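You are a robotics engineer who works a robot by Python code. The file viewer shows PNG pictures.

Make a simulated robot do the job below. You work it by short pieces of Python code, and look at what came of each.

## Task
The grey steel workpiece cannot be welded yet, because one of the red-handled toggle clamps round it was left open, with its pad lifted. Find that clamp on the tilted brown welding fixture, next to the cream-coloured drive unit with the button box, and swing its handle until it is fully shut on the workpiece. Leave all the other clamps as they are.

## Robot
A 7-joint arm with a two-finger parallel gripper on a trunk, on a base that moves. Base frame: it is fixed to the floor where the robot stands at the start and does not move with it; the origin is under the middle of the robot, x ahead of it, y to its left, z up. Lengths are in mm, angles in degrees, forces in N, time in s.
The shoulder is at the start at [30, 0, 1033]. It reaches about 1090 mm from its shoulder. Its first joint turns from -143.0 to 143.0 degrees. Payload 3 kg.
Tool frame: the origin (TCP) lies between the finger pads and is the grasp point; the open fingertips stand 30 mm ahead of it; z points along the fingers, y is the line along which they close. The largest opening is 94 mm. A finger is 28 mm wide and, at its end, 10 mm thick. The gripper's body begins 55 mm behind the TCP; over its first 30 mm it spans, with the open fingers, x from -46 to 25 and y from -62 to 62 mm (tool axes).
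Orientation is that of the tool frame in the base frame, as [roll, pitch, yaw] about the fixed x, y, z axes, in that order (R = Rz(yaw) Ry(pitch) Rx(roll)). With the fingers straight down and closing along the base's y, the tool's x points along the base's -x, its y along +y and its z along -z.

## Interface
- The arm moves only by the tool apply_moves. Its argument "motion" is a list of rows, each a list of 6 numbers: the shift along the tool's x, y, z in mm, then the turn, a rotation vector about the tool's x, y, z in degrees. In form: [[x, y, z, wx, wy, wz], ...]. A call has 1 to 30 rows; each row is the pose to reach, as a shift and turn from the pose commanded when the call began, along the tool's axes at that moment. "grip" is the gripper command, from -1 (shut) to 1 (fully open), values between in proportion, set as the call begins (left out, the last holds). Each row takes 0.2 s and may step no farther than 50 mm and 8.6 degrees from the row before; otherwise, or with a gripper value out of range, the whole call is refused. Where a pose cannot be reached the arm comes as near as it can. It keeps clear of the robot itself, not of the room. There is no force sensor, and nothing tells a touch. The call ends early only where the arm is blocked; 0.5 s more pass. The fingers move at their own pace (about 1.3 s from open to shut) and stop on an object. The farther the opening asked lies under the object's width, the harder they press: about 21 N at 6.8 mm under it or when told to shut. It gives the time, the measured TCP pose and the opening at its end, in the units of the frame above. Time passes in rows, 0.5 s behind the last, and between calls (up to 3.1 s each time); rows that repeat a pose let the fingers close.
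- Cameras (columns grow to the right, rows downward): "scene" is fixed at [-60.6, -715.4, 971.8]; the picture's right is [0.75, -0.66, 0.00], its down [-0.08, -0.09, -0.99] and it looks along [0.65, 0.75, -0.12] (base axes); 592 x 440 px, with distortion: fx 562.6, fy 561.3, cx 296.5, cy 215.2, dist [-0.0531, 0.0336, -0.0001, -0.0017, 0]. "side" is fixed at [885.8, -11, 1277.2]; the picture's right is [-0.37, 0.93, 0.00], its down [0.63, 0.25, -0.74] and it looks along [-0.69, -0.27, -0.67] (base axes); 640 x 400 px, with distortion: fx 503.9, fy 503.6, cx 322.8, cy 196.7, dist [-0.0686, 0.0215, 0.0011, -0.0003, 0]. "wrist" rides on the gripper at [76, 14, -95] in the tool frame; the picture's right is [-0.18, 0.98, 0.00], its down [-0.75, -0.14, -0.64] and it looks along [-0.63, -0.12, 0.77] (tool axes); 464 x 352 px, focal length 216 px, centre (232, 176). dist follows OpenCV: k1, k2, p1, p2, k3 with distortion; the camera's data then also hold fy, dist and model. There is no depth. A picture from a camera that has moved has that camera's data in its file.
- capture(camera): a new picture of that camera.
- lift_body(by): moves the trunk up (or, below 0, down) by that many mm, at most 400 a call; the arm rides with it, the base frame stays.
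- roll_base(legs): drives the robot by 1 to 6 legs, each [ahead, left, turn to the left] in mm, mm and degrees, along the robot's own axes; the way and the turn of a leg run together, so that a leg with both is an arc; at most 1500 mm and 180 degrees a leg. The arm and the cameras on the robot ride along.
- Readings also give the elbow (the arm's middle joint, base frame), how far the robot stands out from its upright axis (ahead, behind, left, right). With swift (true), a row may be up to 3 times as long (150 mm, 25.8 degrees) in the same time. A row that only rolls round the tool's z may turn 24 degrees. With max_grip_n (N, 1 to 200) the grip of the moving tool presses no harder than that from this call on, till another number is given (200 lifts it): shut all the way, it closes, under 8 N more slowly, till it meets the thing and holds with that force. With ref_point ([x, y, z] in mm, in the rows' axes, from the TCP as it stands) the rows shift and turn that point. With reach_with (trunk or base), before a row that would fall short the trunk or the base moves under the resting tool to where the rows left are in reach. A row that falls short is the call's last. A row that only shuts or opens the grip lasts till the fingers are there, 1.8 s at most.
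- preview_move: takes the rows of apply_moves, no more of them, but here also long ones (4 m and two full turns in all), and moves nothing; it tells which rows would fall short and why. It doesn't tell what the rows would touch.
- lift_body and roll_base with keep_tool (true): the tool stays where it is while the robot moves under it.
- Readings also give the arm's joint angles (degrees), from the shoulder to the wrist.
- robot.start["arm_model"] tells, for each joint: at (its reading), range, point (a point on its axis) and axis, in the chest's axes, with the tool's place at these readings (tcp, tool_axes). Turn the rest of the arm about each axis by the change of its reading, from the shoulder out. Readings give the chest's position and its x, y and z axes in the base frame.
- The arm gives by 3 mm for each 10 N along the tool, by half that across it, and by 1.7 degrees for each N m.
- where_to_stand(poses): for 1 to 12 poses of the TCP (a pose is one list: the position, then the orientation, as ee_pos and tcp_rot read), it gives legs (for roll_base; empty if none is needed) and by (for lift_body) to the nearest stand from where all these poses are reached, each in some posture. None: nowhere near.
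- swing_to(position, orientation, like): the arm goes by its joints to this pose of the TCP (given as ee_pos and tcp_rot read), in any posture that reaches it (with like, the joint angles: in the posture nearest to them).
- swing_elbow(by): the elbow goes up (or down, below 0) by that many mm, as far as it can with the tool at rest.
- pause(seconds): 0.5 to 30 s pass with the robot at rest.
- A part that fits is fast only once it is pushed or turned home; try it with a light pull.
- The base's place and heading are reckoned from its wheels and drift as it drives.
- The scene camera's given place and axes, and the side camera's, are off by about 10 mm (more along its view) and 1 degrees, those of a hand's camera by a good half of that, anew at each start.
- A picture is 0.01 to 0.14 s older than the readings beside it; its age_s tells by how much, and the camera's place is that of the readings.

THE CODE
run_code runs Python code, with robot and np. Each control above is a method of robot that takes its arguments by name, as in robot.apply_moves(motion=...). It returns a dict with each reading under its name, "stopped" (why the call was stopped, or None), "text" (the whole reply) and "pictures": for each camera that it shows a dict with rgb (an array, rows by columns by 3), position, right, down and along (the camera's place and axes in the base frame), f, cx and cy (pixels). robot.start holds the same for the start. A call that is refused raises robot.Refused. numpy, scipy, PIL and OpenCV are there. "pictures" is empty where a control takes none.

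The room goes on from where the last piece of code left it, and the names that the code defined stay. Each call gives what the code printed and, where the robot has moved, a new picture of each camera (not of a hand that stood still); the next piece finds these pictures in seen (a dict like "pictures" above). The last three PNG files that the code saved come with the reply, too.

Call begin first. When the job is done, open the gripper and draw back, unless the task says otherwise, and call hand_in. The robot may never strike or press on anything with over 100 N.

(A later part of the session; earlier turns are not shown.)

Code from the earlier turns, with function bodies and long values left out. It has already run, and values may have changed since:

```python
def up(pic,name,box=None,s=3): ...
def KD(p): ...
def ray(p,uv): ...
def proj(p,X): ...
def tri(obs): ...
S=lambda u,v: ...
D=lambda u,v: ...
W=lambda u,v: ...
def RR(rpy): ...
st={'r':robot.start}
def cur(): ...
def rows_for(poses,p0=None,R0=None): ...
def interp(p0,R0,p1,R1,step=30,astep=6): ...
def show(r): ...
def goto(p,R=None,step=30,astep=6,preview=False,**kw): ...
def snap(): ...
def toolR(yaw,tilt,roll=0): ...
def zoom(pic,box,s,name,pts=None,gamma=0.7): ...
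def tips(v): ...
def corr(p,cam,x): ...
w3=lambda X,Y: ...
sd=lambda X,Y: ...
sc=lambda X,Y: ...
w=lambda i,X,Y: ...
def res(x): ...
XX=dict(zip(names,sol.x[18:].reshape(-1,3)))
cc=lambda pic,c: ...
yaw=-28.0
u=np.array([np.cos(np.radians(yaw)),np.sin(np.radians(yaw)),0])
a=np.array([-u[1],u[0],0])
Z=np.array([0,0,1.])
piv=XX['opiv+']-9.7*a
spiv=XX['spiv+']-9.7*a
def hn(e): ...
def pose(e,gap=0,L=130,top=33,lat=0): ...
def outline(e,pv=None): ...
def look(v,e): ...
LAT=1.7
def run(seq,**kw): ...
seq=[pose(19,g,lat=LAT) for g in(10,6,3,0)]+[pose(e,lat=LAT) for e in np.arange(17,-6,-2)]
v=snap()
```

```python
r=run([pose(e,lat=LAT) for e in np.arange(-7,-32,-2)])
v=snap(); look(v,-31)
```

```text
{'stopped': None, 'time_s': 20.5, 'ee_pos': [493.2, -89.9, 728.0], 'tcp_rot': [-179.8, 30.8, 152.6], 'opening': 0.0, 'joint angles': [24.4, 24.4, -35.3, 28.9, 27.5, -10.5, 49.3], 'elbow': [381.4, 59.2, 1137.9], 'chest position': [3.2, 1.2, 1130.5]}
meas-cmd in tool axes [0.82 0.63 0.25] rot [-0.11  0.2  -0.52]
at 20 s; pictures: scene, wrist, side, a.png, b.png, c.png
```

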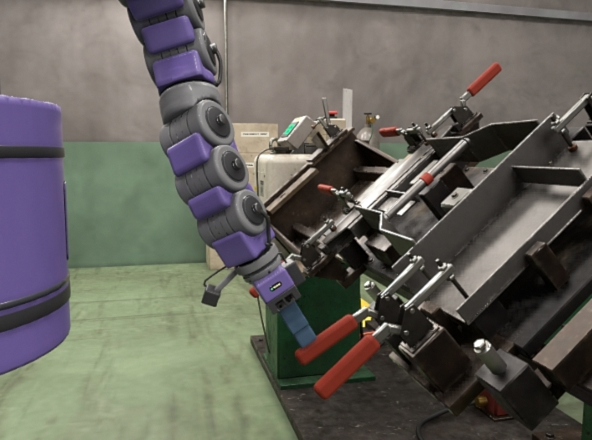

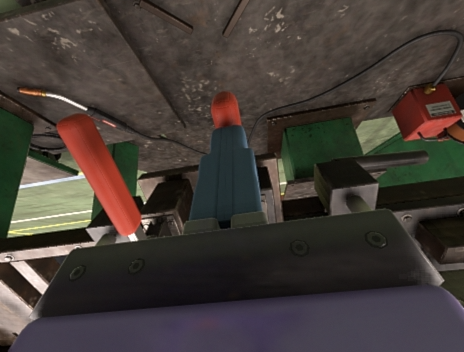

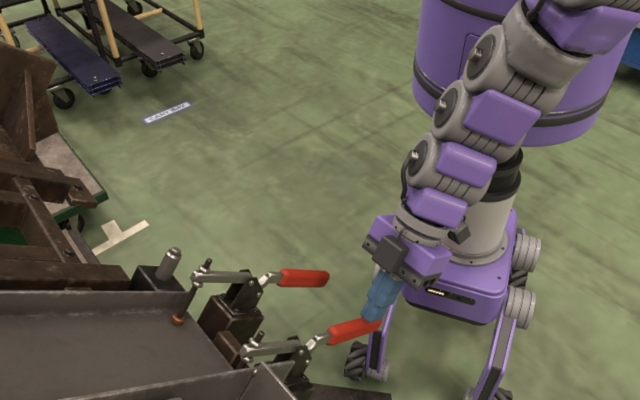

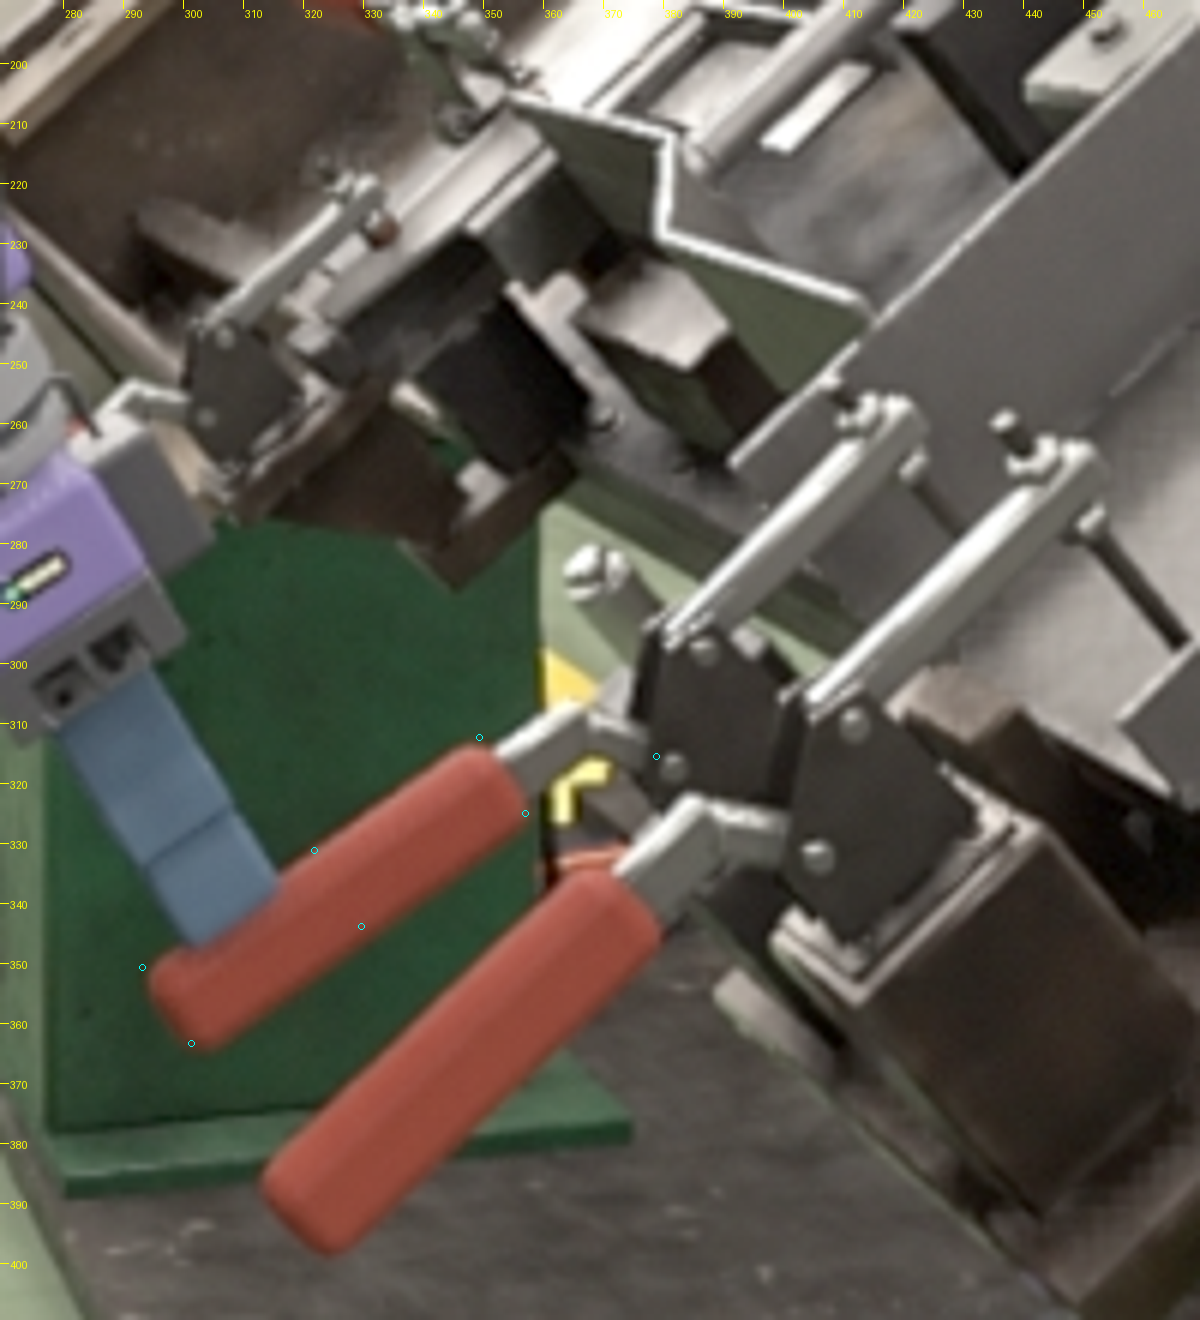

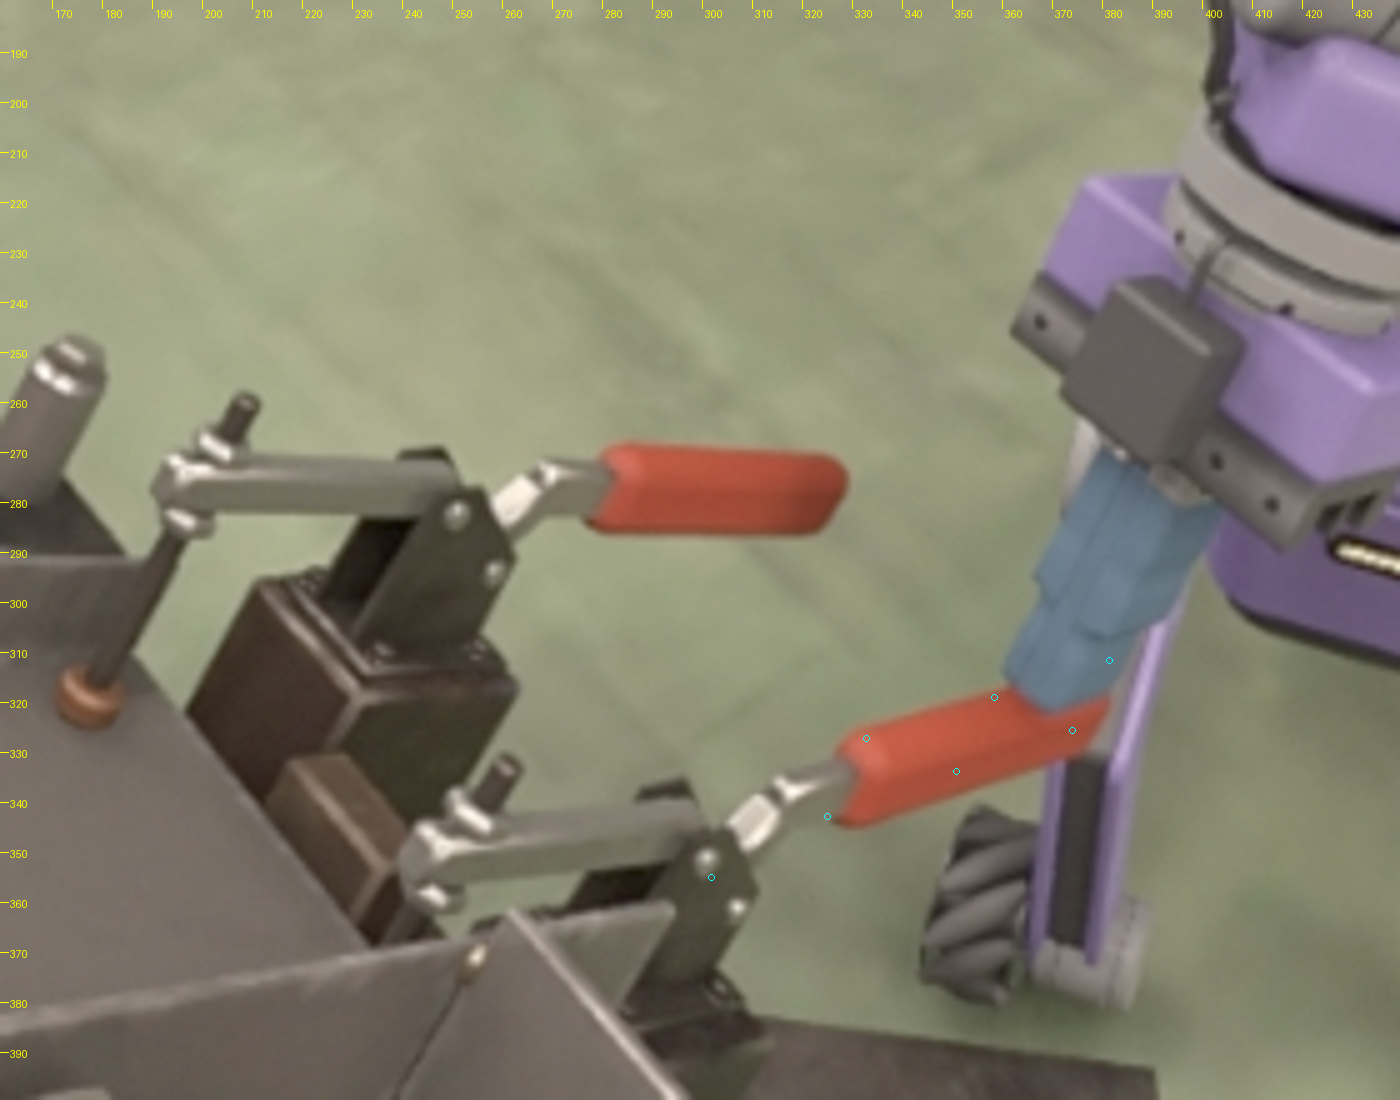

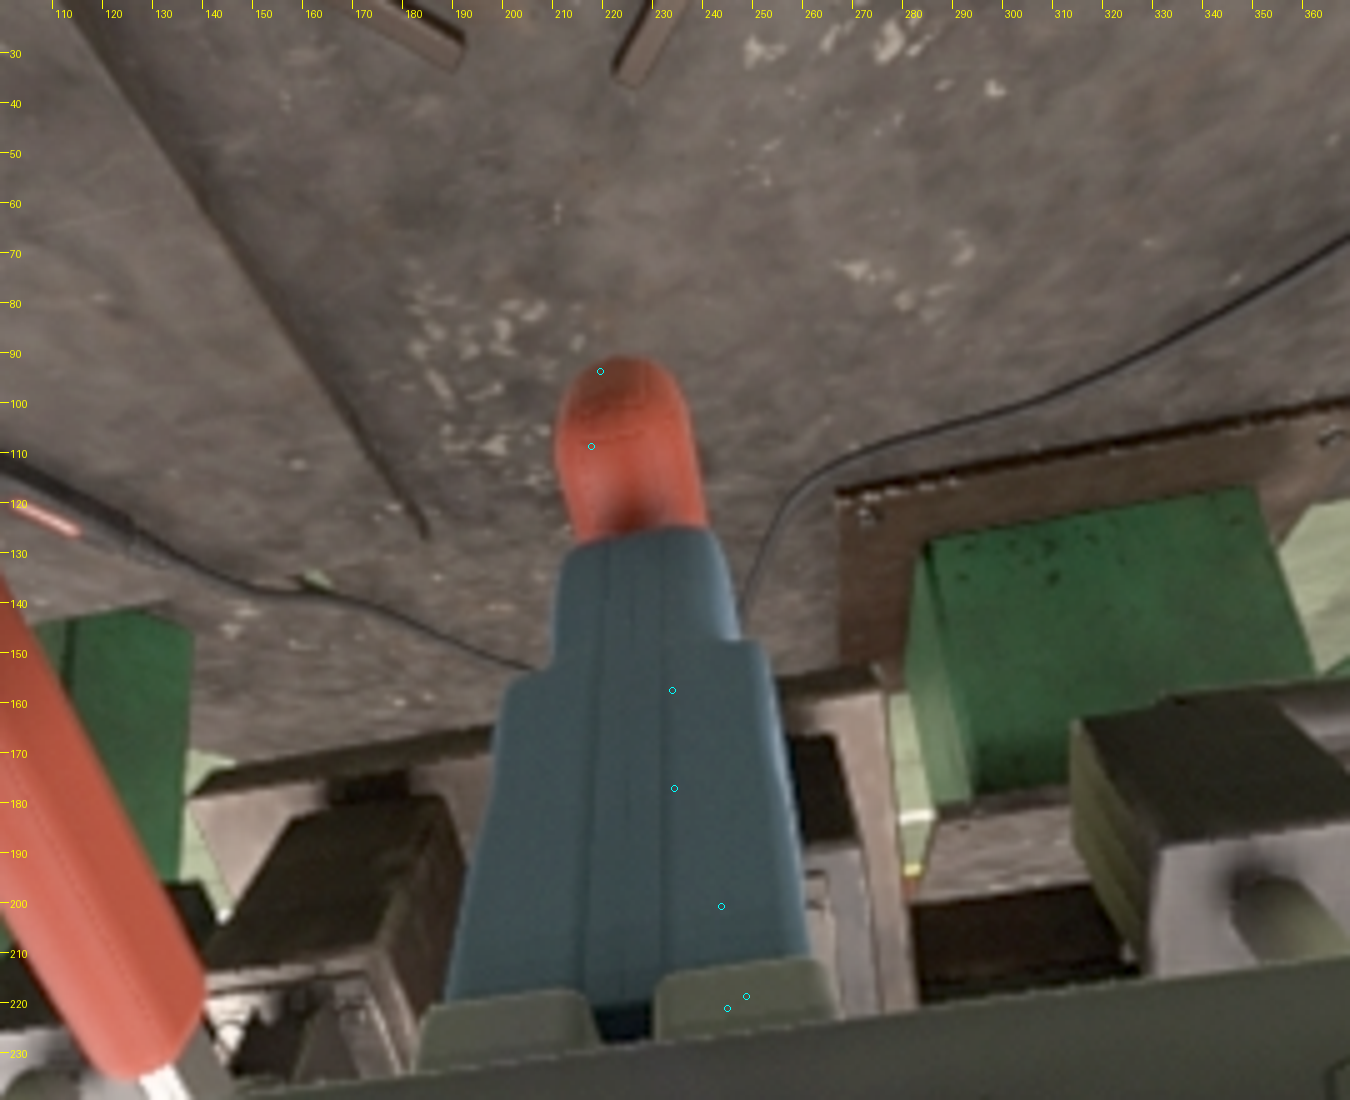

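```python
def eact():
    p,R=cur(); d=p+R.apply([0,0,30])-piv
    return np.degrees(np.arctan2(d@Z,-d@u))-np.degrees(np.arctan2(33,116))
for e in (-33,-35,-37,-39,-41,-43):
    r=run([pose(e+1,lat=LAT),pose(e,lat=LAT)])
    p,R=cur(); give=-R.inv().apply(p-st['cmd'][0])[2]
    print('== cmd',e,'actual',round(eact(),1),'give',round(give,1))
    if r['stopped'] or give>10: break
v=snap(); look(v,-41)
```

```text
{'stopped': None, 'time_s': 21.3, 'ee_pos': [492.8, -90.7, 725.1], 'tcp_rot': [-180.0, 33.1, 152.1], 'opening': 0.0, 'joint angles': [22.0, 25.2, -32.9, 29.4, 31.6, -12.2, 44.1], 'elbow': [385.0, 57.5, 1134.5], 'chest position': [2.5, -0.4, 1131.6]}
meas-cmd in tool axes [ 0.12 -0.27 -1.35] rot [-0.05 -0.1  -0.08]
== cmd -33 actual -32.4 give 1.3
{'stopped': None, 'time_s': 22.0, 'ee_pos': [493.5, -92.0, 719.5], 'tcp_rot': [-179.7, 35.0, 152.3], 'opening': 0.0, 'joint angles': [19.7, 25.8, -29.7, 29.7, 33.5, -13.8, 39.0], 'elbow': [393.7, 55.9, 1124.3], 'chest position': [2.4, 0.9, 1130.7]}
meas-cmd in tool axes [ 0.02 -1.09 -0.07] rot [ 0.13 -0.   -0.25]
== cmd -35 actual -35.0 give 0.1
{'stopped': None, 'time_s': 22.9, 'ee_pos': [495.1, -92.5, 715.9], 'tcp_rot': [-179.8, 36.9, 152.4], 'opening': 0.0, 'joint angles': [19.6, 26.4, -29.7, 29.7, 36.8, -14.8, 36.8], 'elbow': [391.5, 55.2, 1114.2], 'chest position': [2.3, 0.9, 1130.7]}
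meas-cmd in tool axes [-1.4  -0.79 -0.22] rot [-0.04  0.1  -0.32]
== cmd -37 actual -36.7 give 0.2
{'stopped': None, 'time_s': 23.6, 'ee_pos': [495.9, -91.6, 710.5], 'tcp_rot': [-179.7, 38.7, 152.2], 'opening': 0.0, 'joint angles': [19.7, 27.0, -29.2, 29.4, 39.6, -15.7, 33.8], 'elbow': [390.3, 51.4, 1107.8], 'chest position': [2.4, 0.9, 1130.7]}
meas-cmd in tool axes [-0.51  0.38  0.2 ] rot [ 0.17  0.3  -0.16]
== cmd -39 actual -39.0 give -0.2
{'stopped': None, 'time_s': 24.4, 'ee_pos': [496.2, -91.5, 707.9], 'tcp_rot': [-179.4, 41.1, 152.6], 'opening': 0.0, 'joint angles': [19.0, 27.7, -28.6, 29.4, 42.6, -16.9, 31.2], 'elbow': [391.6, 57.5, 1097.5], 'chest position': [2.3, 0.9, 1130.7]}
meas-cmd in tool axes [-1.24  0.6  -1.69] rot [ 0.21 -0.1  -0.45]
== cmd -41 actual -40.1 give 1.7
{'stopped': None, 'time_s': 25.1, 'ee_pos': [494.6, -90.9, 706.7], 'tcp_rot': [-179.4, 43.2, 152.6], 'opening': 0.0, 'joint angles': [18.5, 28.3, -28.1, 29.4, 44.5, -18.0, 29.8], 'elbow': [389.7, 58.6, 1090.0], 'chest position': [-0.4, 2.6, 1131.8]}
meas-cmd in tool axes [-1.52  0.36 -5.93] rot [ 0.19 -0.2  -0.44]
== cmd -43 actual -40.1 give 5.9
at 25 s; pictures: scene, wrist, side, a.png, b.png, c.png
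```

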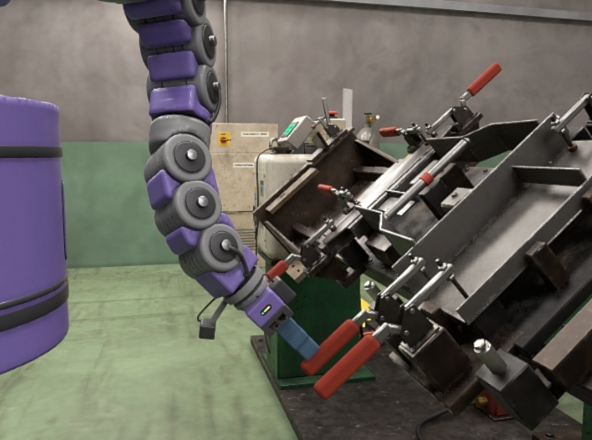

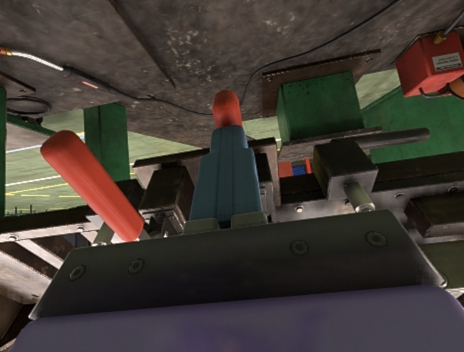

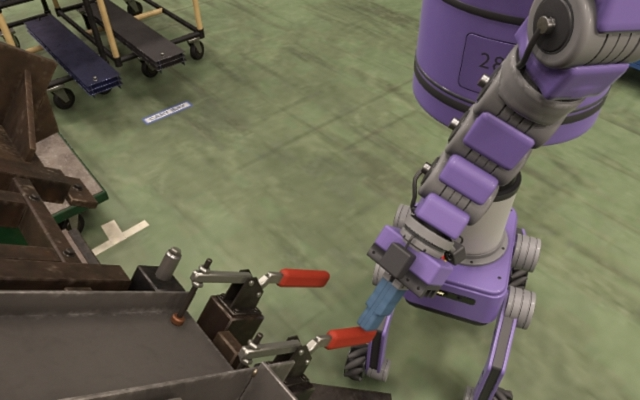

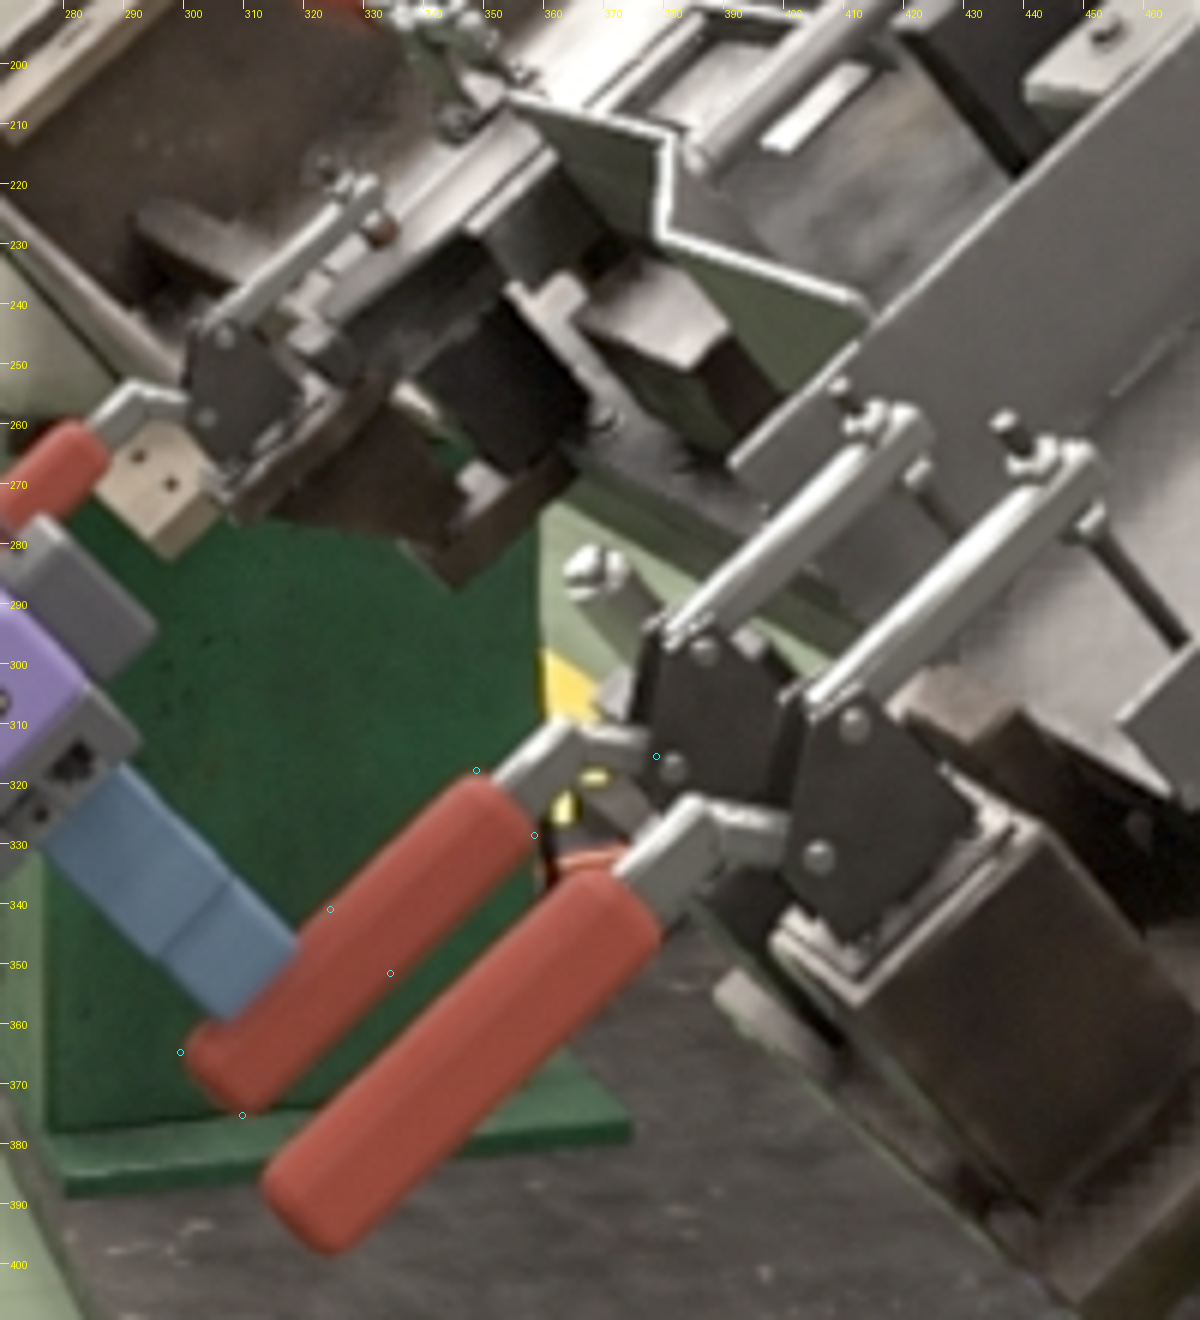

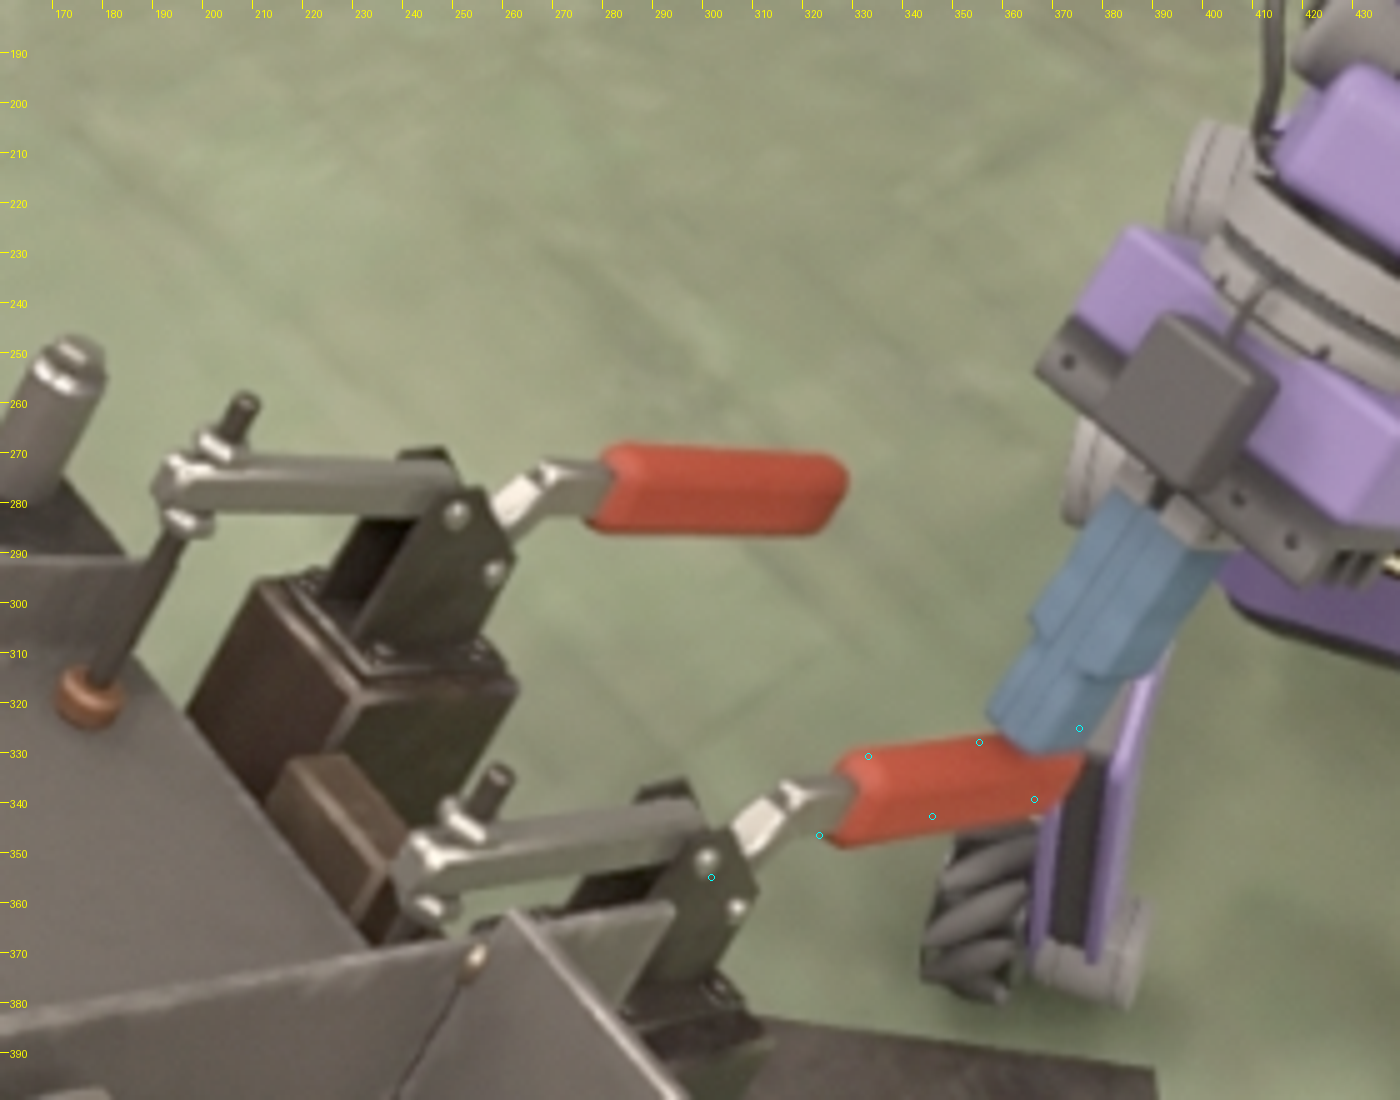

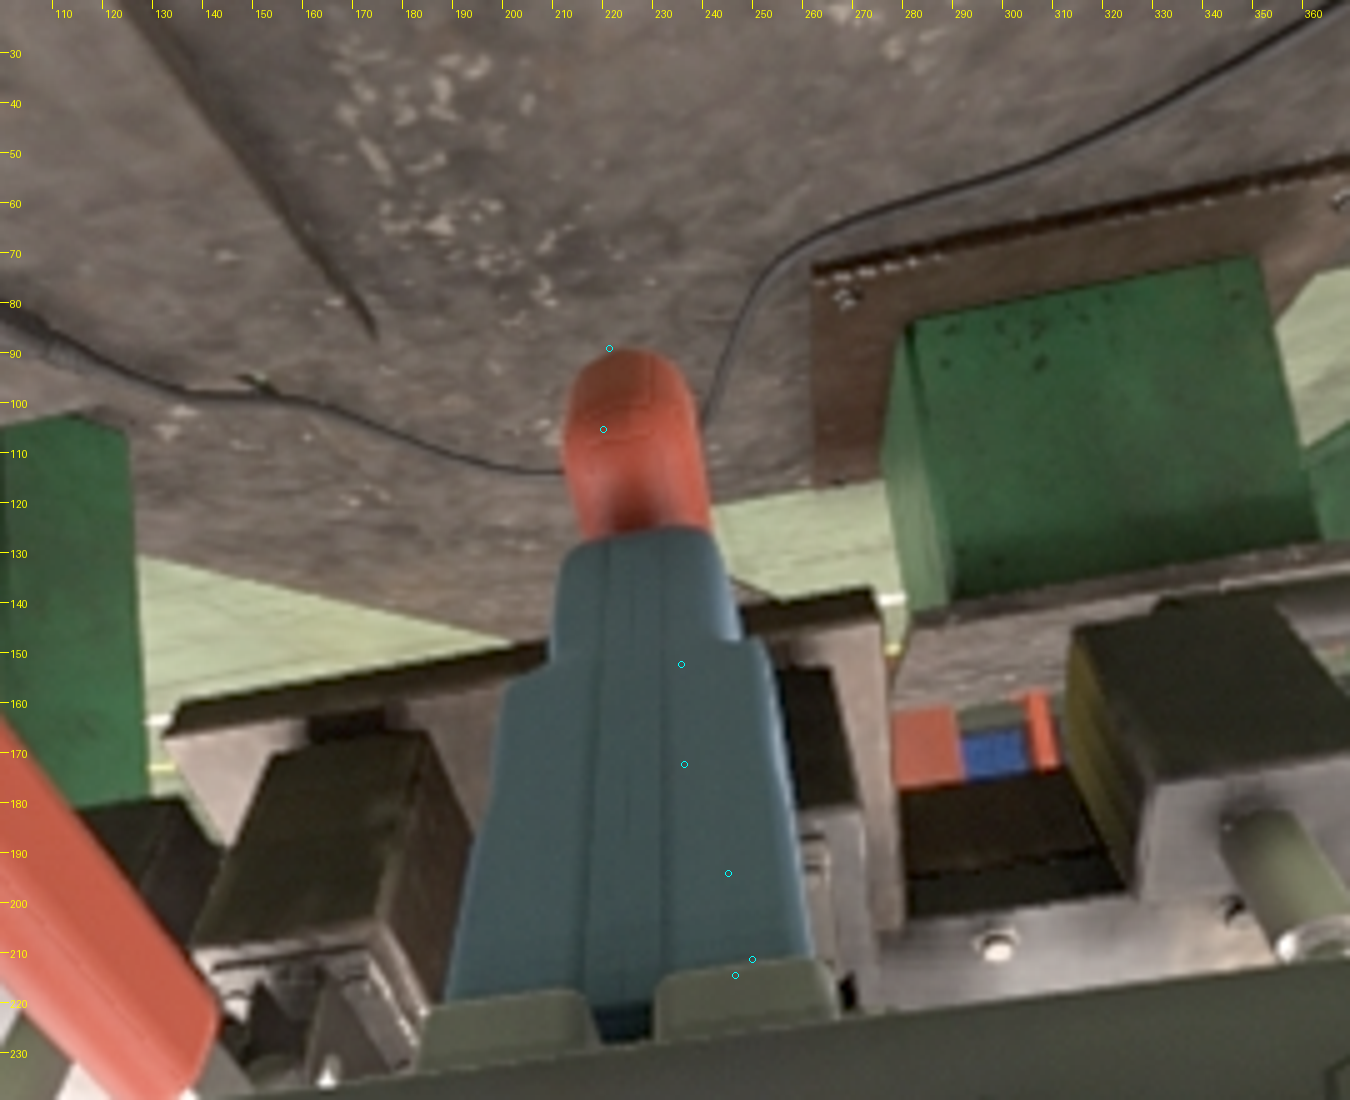

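```python
def handle_angle(pic,cam,pv,e0,ls=np.arange(48,100,3)):
    p=cc(pic,cam); img=pic['rgb'].astype(np.float32)
    red=(img[...,0]-img[...,1])/(img[...,0]+img[...,1]+10)
    from scipy.ndimage import map_coordinates
    h,n=hn(e0); ts=np.arange(0,42,.25); cs=[]
    for l in ls:
        uv=proj(p,pv+l*h+ts[:,None]*n); s=map_coordinates(red,[uv[:,1],uv[:,0]],order=1)
        m=s>0.22; i=np.argmin(abs(ts-20)); lo=hi=i
        while lo>0 and m[lo-1]: lo-=1
        while hi<len(ts)-1 and m[hi+1]: hi+=1
        cs.append((ts[lo],ts[hi]))
    cs=np.array(cs); k=[np.polyfit(ls,cs[:,j],1) for j in(0,1)]
    return [round(e0+np.degrees(np.arctan(q[0])),1) for q in k], cs.mean(0)
for cam in('scene','side'):
    print(cam,'ours',handle_angle(v[cam],cam,piv,-41),'neighbour',handle_angle(v[cam],cam,spiv,-41,np.arange(48,135,3)))
zoom(v['scene'],(290,240,470,410),8,'a.png',np.vstack([proj(cc(v['scene'],'scene'),outline(-41)),proj(cc(v['scene'],'scene'),outline(-41,spiv))]))
```

```text
scene ours ([np.float64(-41.2), np.float64(-40.7)], array([ 5.38, 34.82])) neighbour ([np.float64(-40.7), np.float64(-41.8)], array([ 4.09, 34.59]))
side ours ([np.float64(-42.7), np.float64(-41.9)], array([ 1.94, 35.35])) neighbour ([np.float64(-41.7), np.float64(-41.7)], array([ 3.66, 33.2 ]))
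at 25 s; pictures: a.png
```

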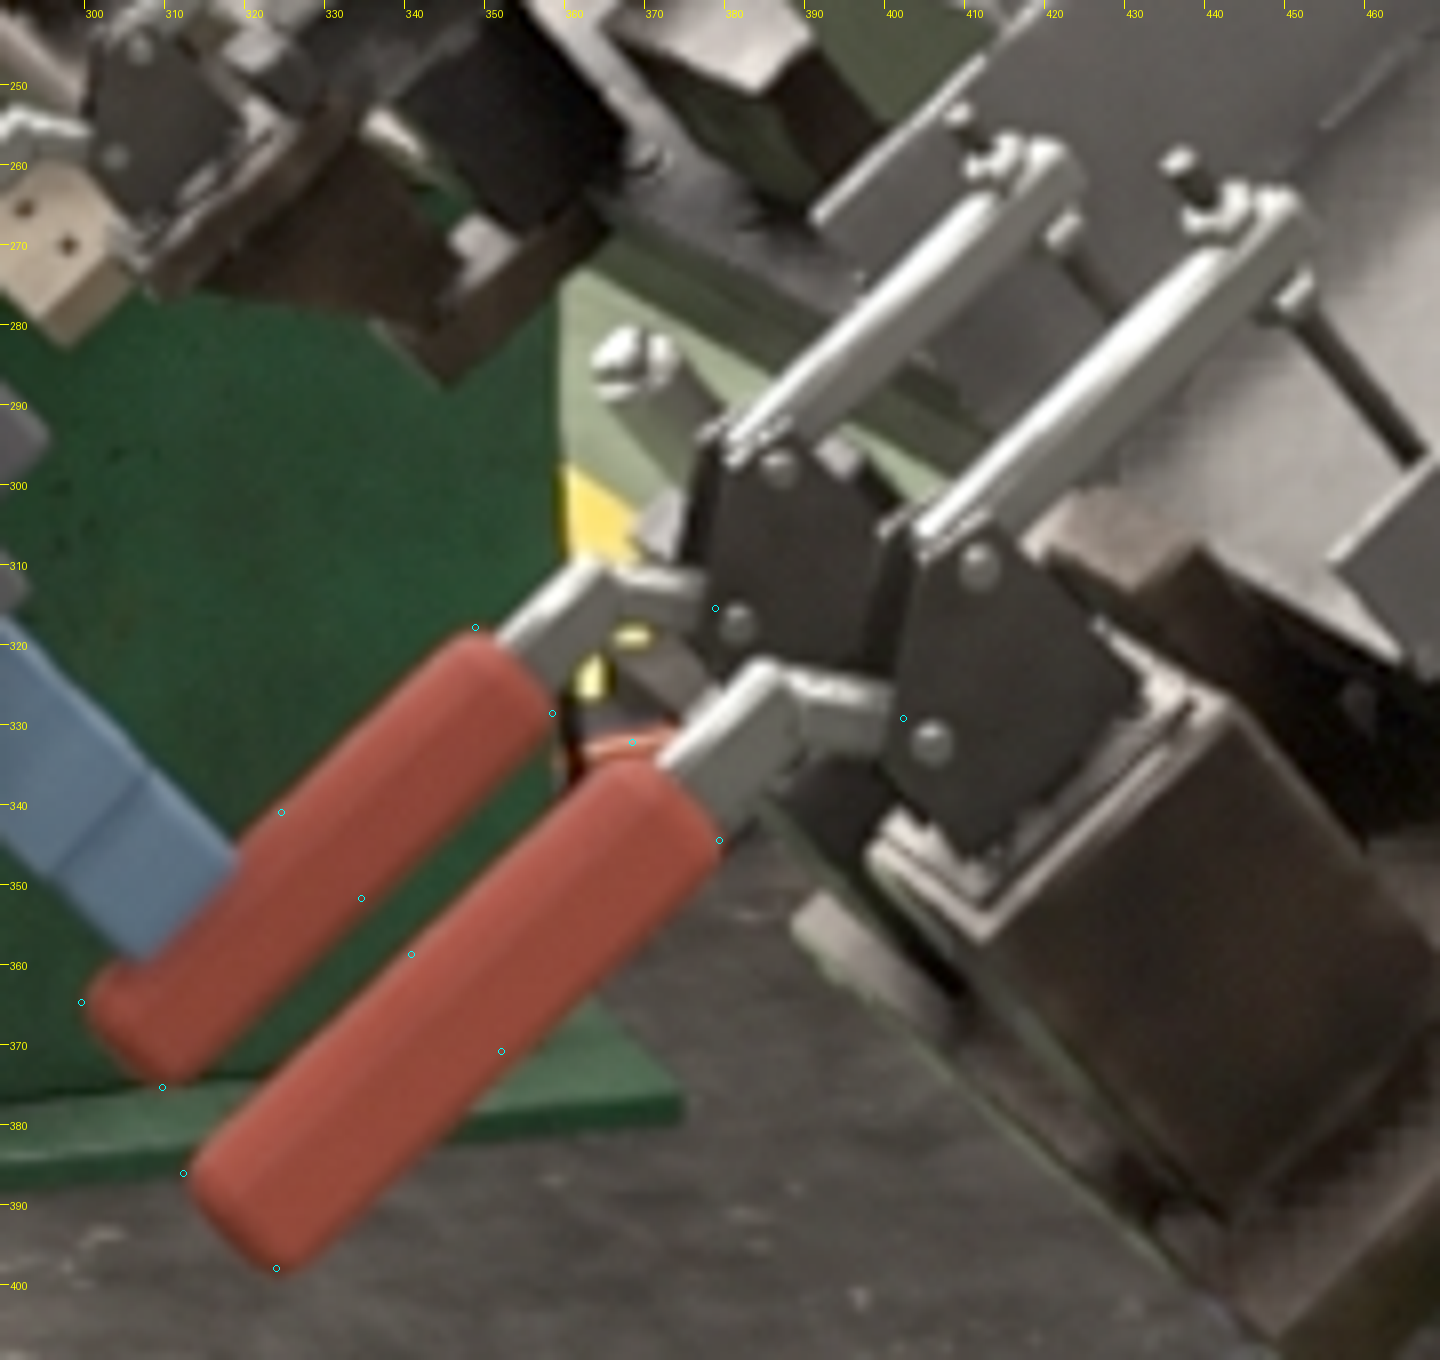

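```python
r=run([pose(-43,g,lat=LAT) for g in(-2,-4)]); print('actual',eact())
r=run([pose(-43,g,lat=LAT) for g in(0,5,10,20,35,50)])
v=snap()
for cam in('scene','side'):
    print(cam,'ours',handle_angle(v[cam],cam,piv,-41,np.arange(48,135,3)),'neighbour',handle_angle(v[cam],cam,spiv,-41,np.arange(48,135,3)))
zoom(v['scene'],(270,240,470,410),7,'a.png',np.vstack([proj(cc(v['scene'],'scene'),outline(-41)),proj(cc(v['scene'],'scene'),outline(-41,spiv))]))
```

```text
{'stopped': None, 'time_s': 25.9, 'ee_pos': [494.6, -91.2, 706.6], 'tcp_rot': [-180.0, 42.9, 152.4], 'opening': 0.0, 'joint angles': [19.1, 28.2, -28.2, 29.4, 43.6, -18.0, 30.1], 'elbow': [389.1, 53.3, 1090.3], 'chest position': [-0.9, 4.3, 1132.1]}
meas-cmd in tool axes [-1.52  0.17 -9.76] rot [-0.27  0.1  -0.29]
actual -40.18056823224702
{'stopped': None, 'time_s': 27.6, 'ee_pos': [465.6, -75.2, 739.9], 'tcp_rot': [180.0, 43.1, 152.2], 'opening': 0.0, 'joint angles': [5.6, 26.8, -28.2, 33.0, 43.1, -18.4, 47.8], 'elbow': [361.3, 118.7, 1103.6], 'chest position': [2.1, 1.4, 1131.4]}
meas-cmd in tool axes [-0.03  0.65 -2.7 ] rot [-0.14 -0.1  -0.15]
scene ours ([np.float64(-41.2), np.float64(-40.7)], array([ 5.31, 35.1 ])) neighbour ([np.float64(-40.7), np.float64(-41.7)], array([ 4.06, 34.53]))
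side ours ([np.float64(-43.0), np.float64(-41.7)], array([ 1.29, 35.36])) neighbour ([np.float64(-41.7), np.float64(-41.8)], array([ 3.63, 33.22]))
at 28 s; pictures: scene, wrist, side, a.png
```

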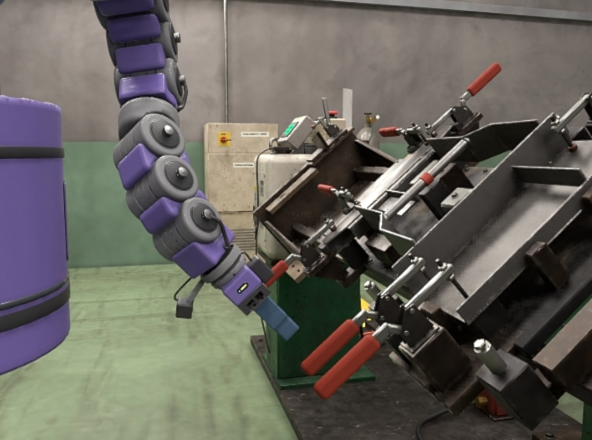

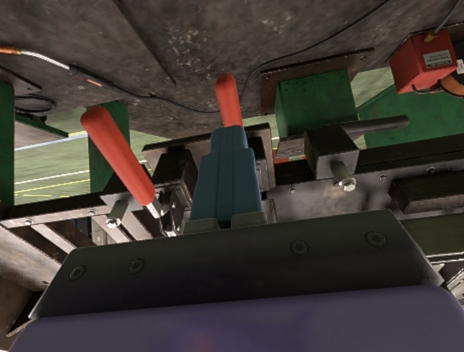

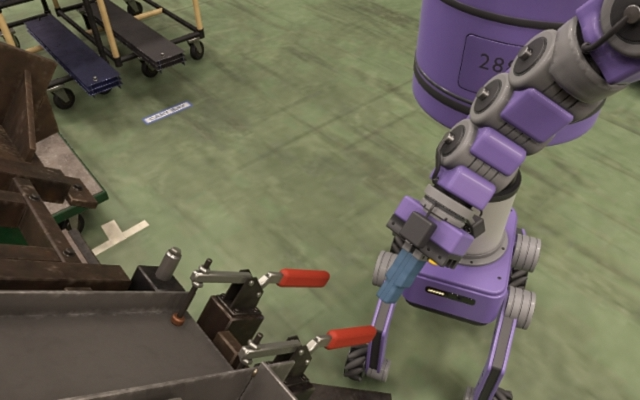

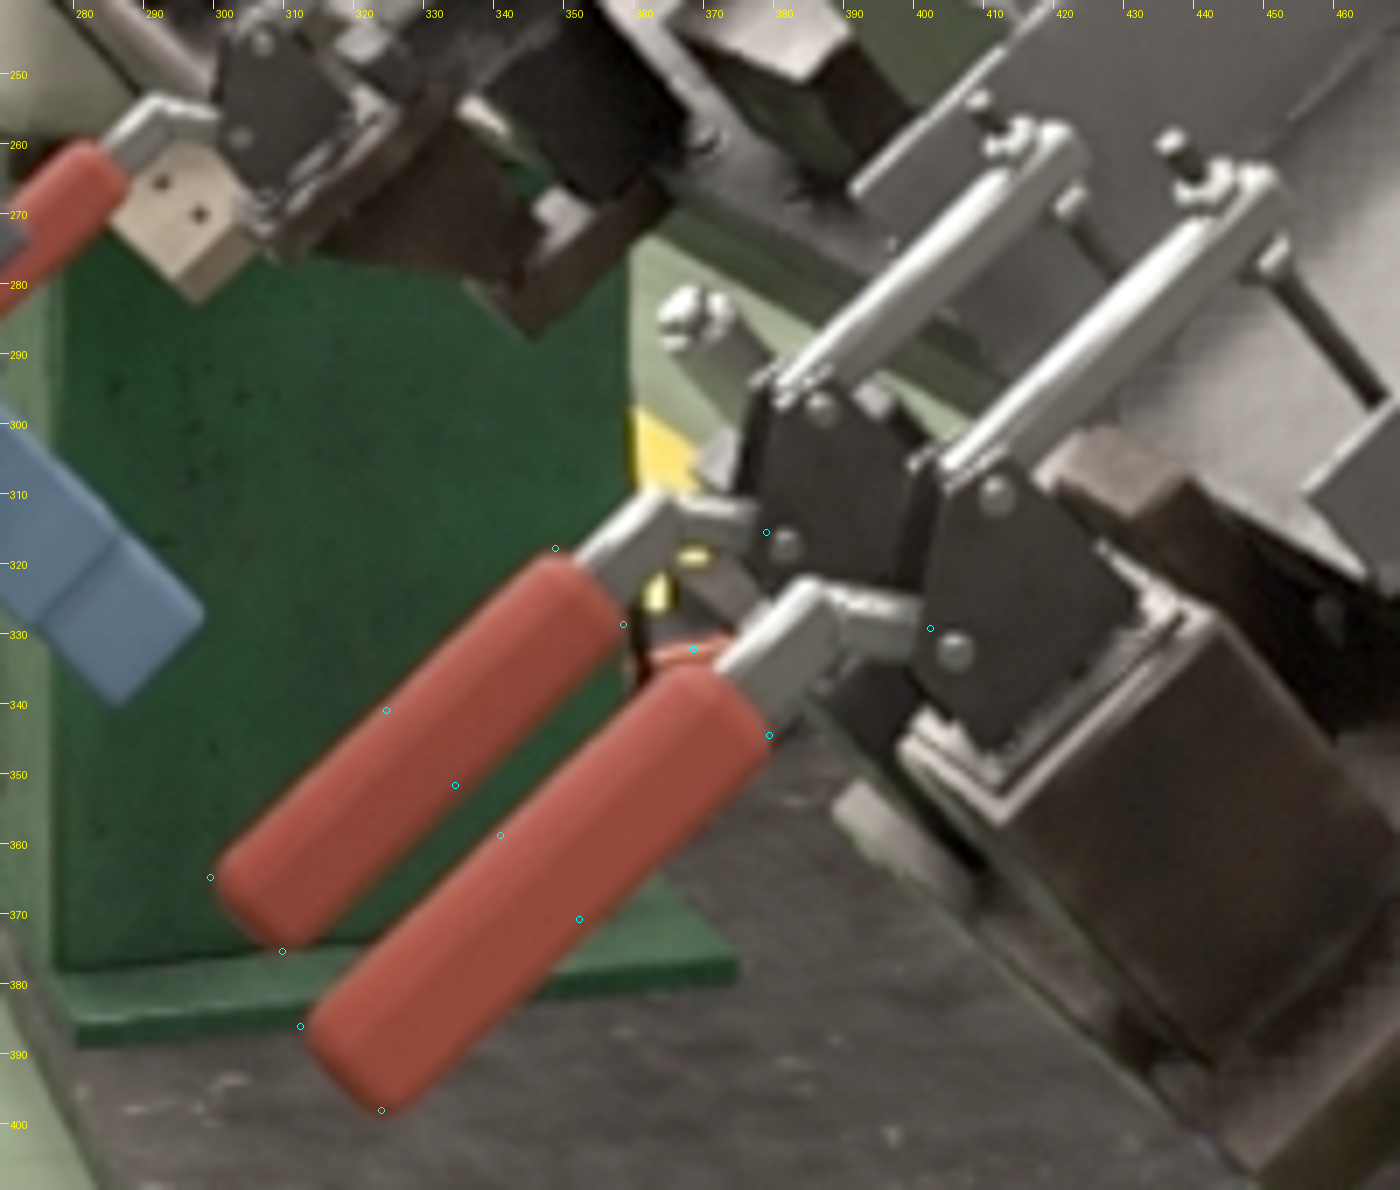

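```python
goto([460,-90,830],toolR(yaw,25),preview=True)
r=goto([460,-90,830],toolR(yaw,25),step=20,astep=4)
r=goto([480,-130,930],toolR(yaw,20),step=20,grip=1)
st['r']=robot.pause(seconds=3)
v=snap()
zoom(v['wrist'],(140,20,330,230),6,'a.png',gamma=.9)
zoom(v['scene'],(240,40,592,420),4,'b.png',gamma=.8)
for cam in('scene','side'):
    print(cam,'ours',handle_angle(v[cam],cam,piv,-41,np.arange(48,135,3)),'neighbour',handle_angle(v[cam],cam,spiv,-41,np.arange(48,135,3)))
show(st['r'])
```

```text
every row is in reach
{'stopped': None, 'time_s': 29.1, 'ee_pos': [461.0, -91.8, 828.7], 'tcp_rot': [-180.0, 24.8, 152.1], 'opening': 0.0, 'joint angles': [8.7, 18.3, -18.6, 34.7, -0.9, -11.7, 54.6], 'elbow': [396.0, 45.6, 1248.0], 'chest position': [1.8, 0.3, 1130.4]}
{'stopped': None, 'time_s': 30.8, 'ee_pos': [479.2, -130.4, 928.8], 'tcp_rot': [179.9, 20.0, 151.8], 'opening': 93.9, 'joint angles': [15.1, 12.7, -7.7, 33.2, -20.5, -3.8, 45.4], 'elbow': [371.8, -44.7, 1372.5], 'chest position': [1.6, 0.1, 1130.4]}
scene ours ([np.float64(-41.3), np.float64(-40.4)], array([ 5.26, 35.18])) neighbour ([np.float64(-40.7), np.float64(-41.7)], array([ 4.07, 34.66]))
side ours ([np.float64(-43.0), np.float64(-41.5)], array([ 1.27, 35.48])) neighbour ([np.float64(-41.7), np.float64(-41.5)], array([ 3.62, 33.25]))
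{'stopped': None, 'time_s': 33.8, 'ee_pos': [479.2, -130.4, 928.8], 'tcp_rot': [179.9, 20.0, 151.9], 'opening': 93.9, 'joint angles': [15.1, 12.7, -7.7, 33.2, -20.5, -3.8, 45.4], 'elbow': [371.9, -41.1, 1368.6], 'chest position': [1.6, 0.2, 1130.4]}
at 34 s; pictures: scene, wrist, side, a.png, b.png
```

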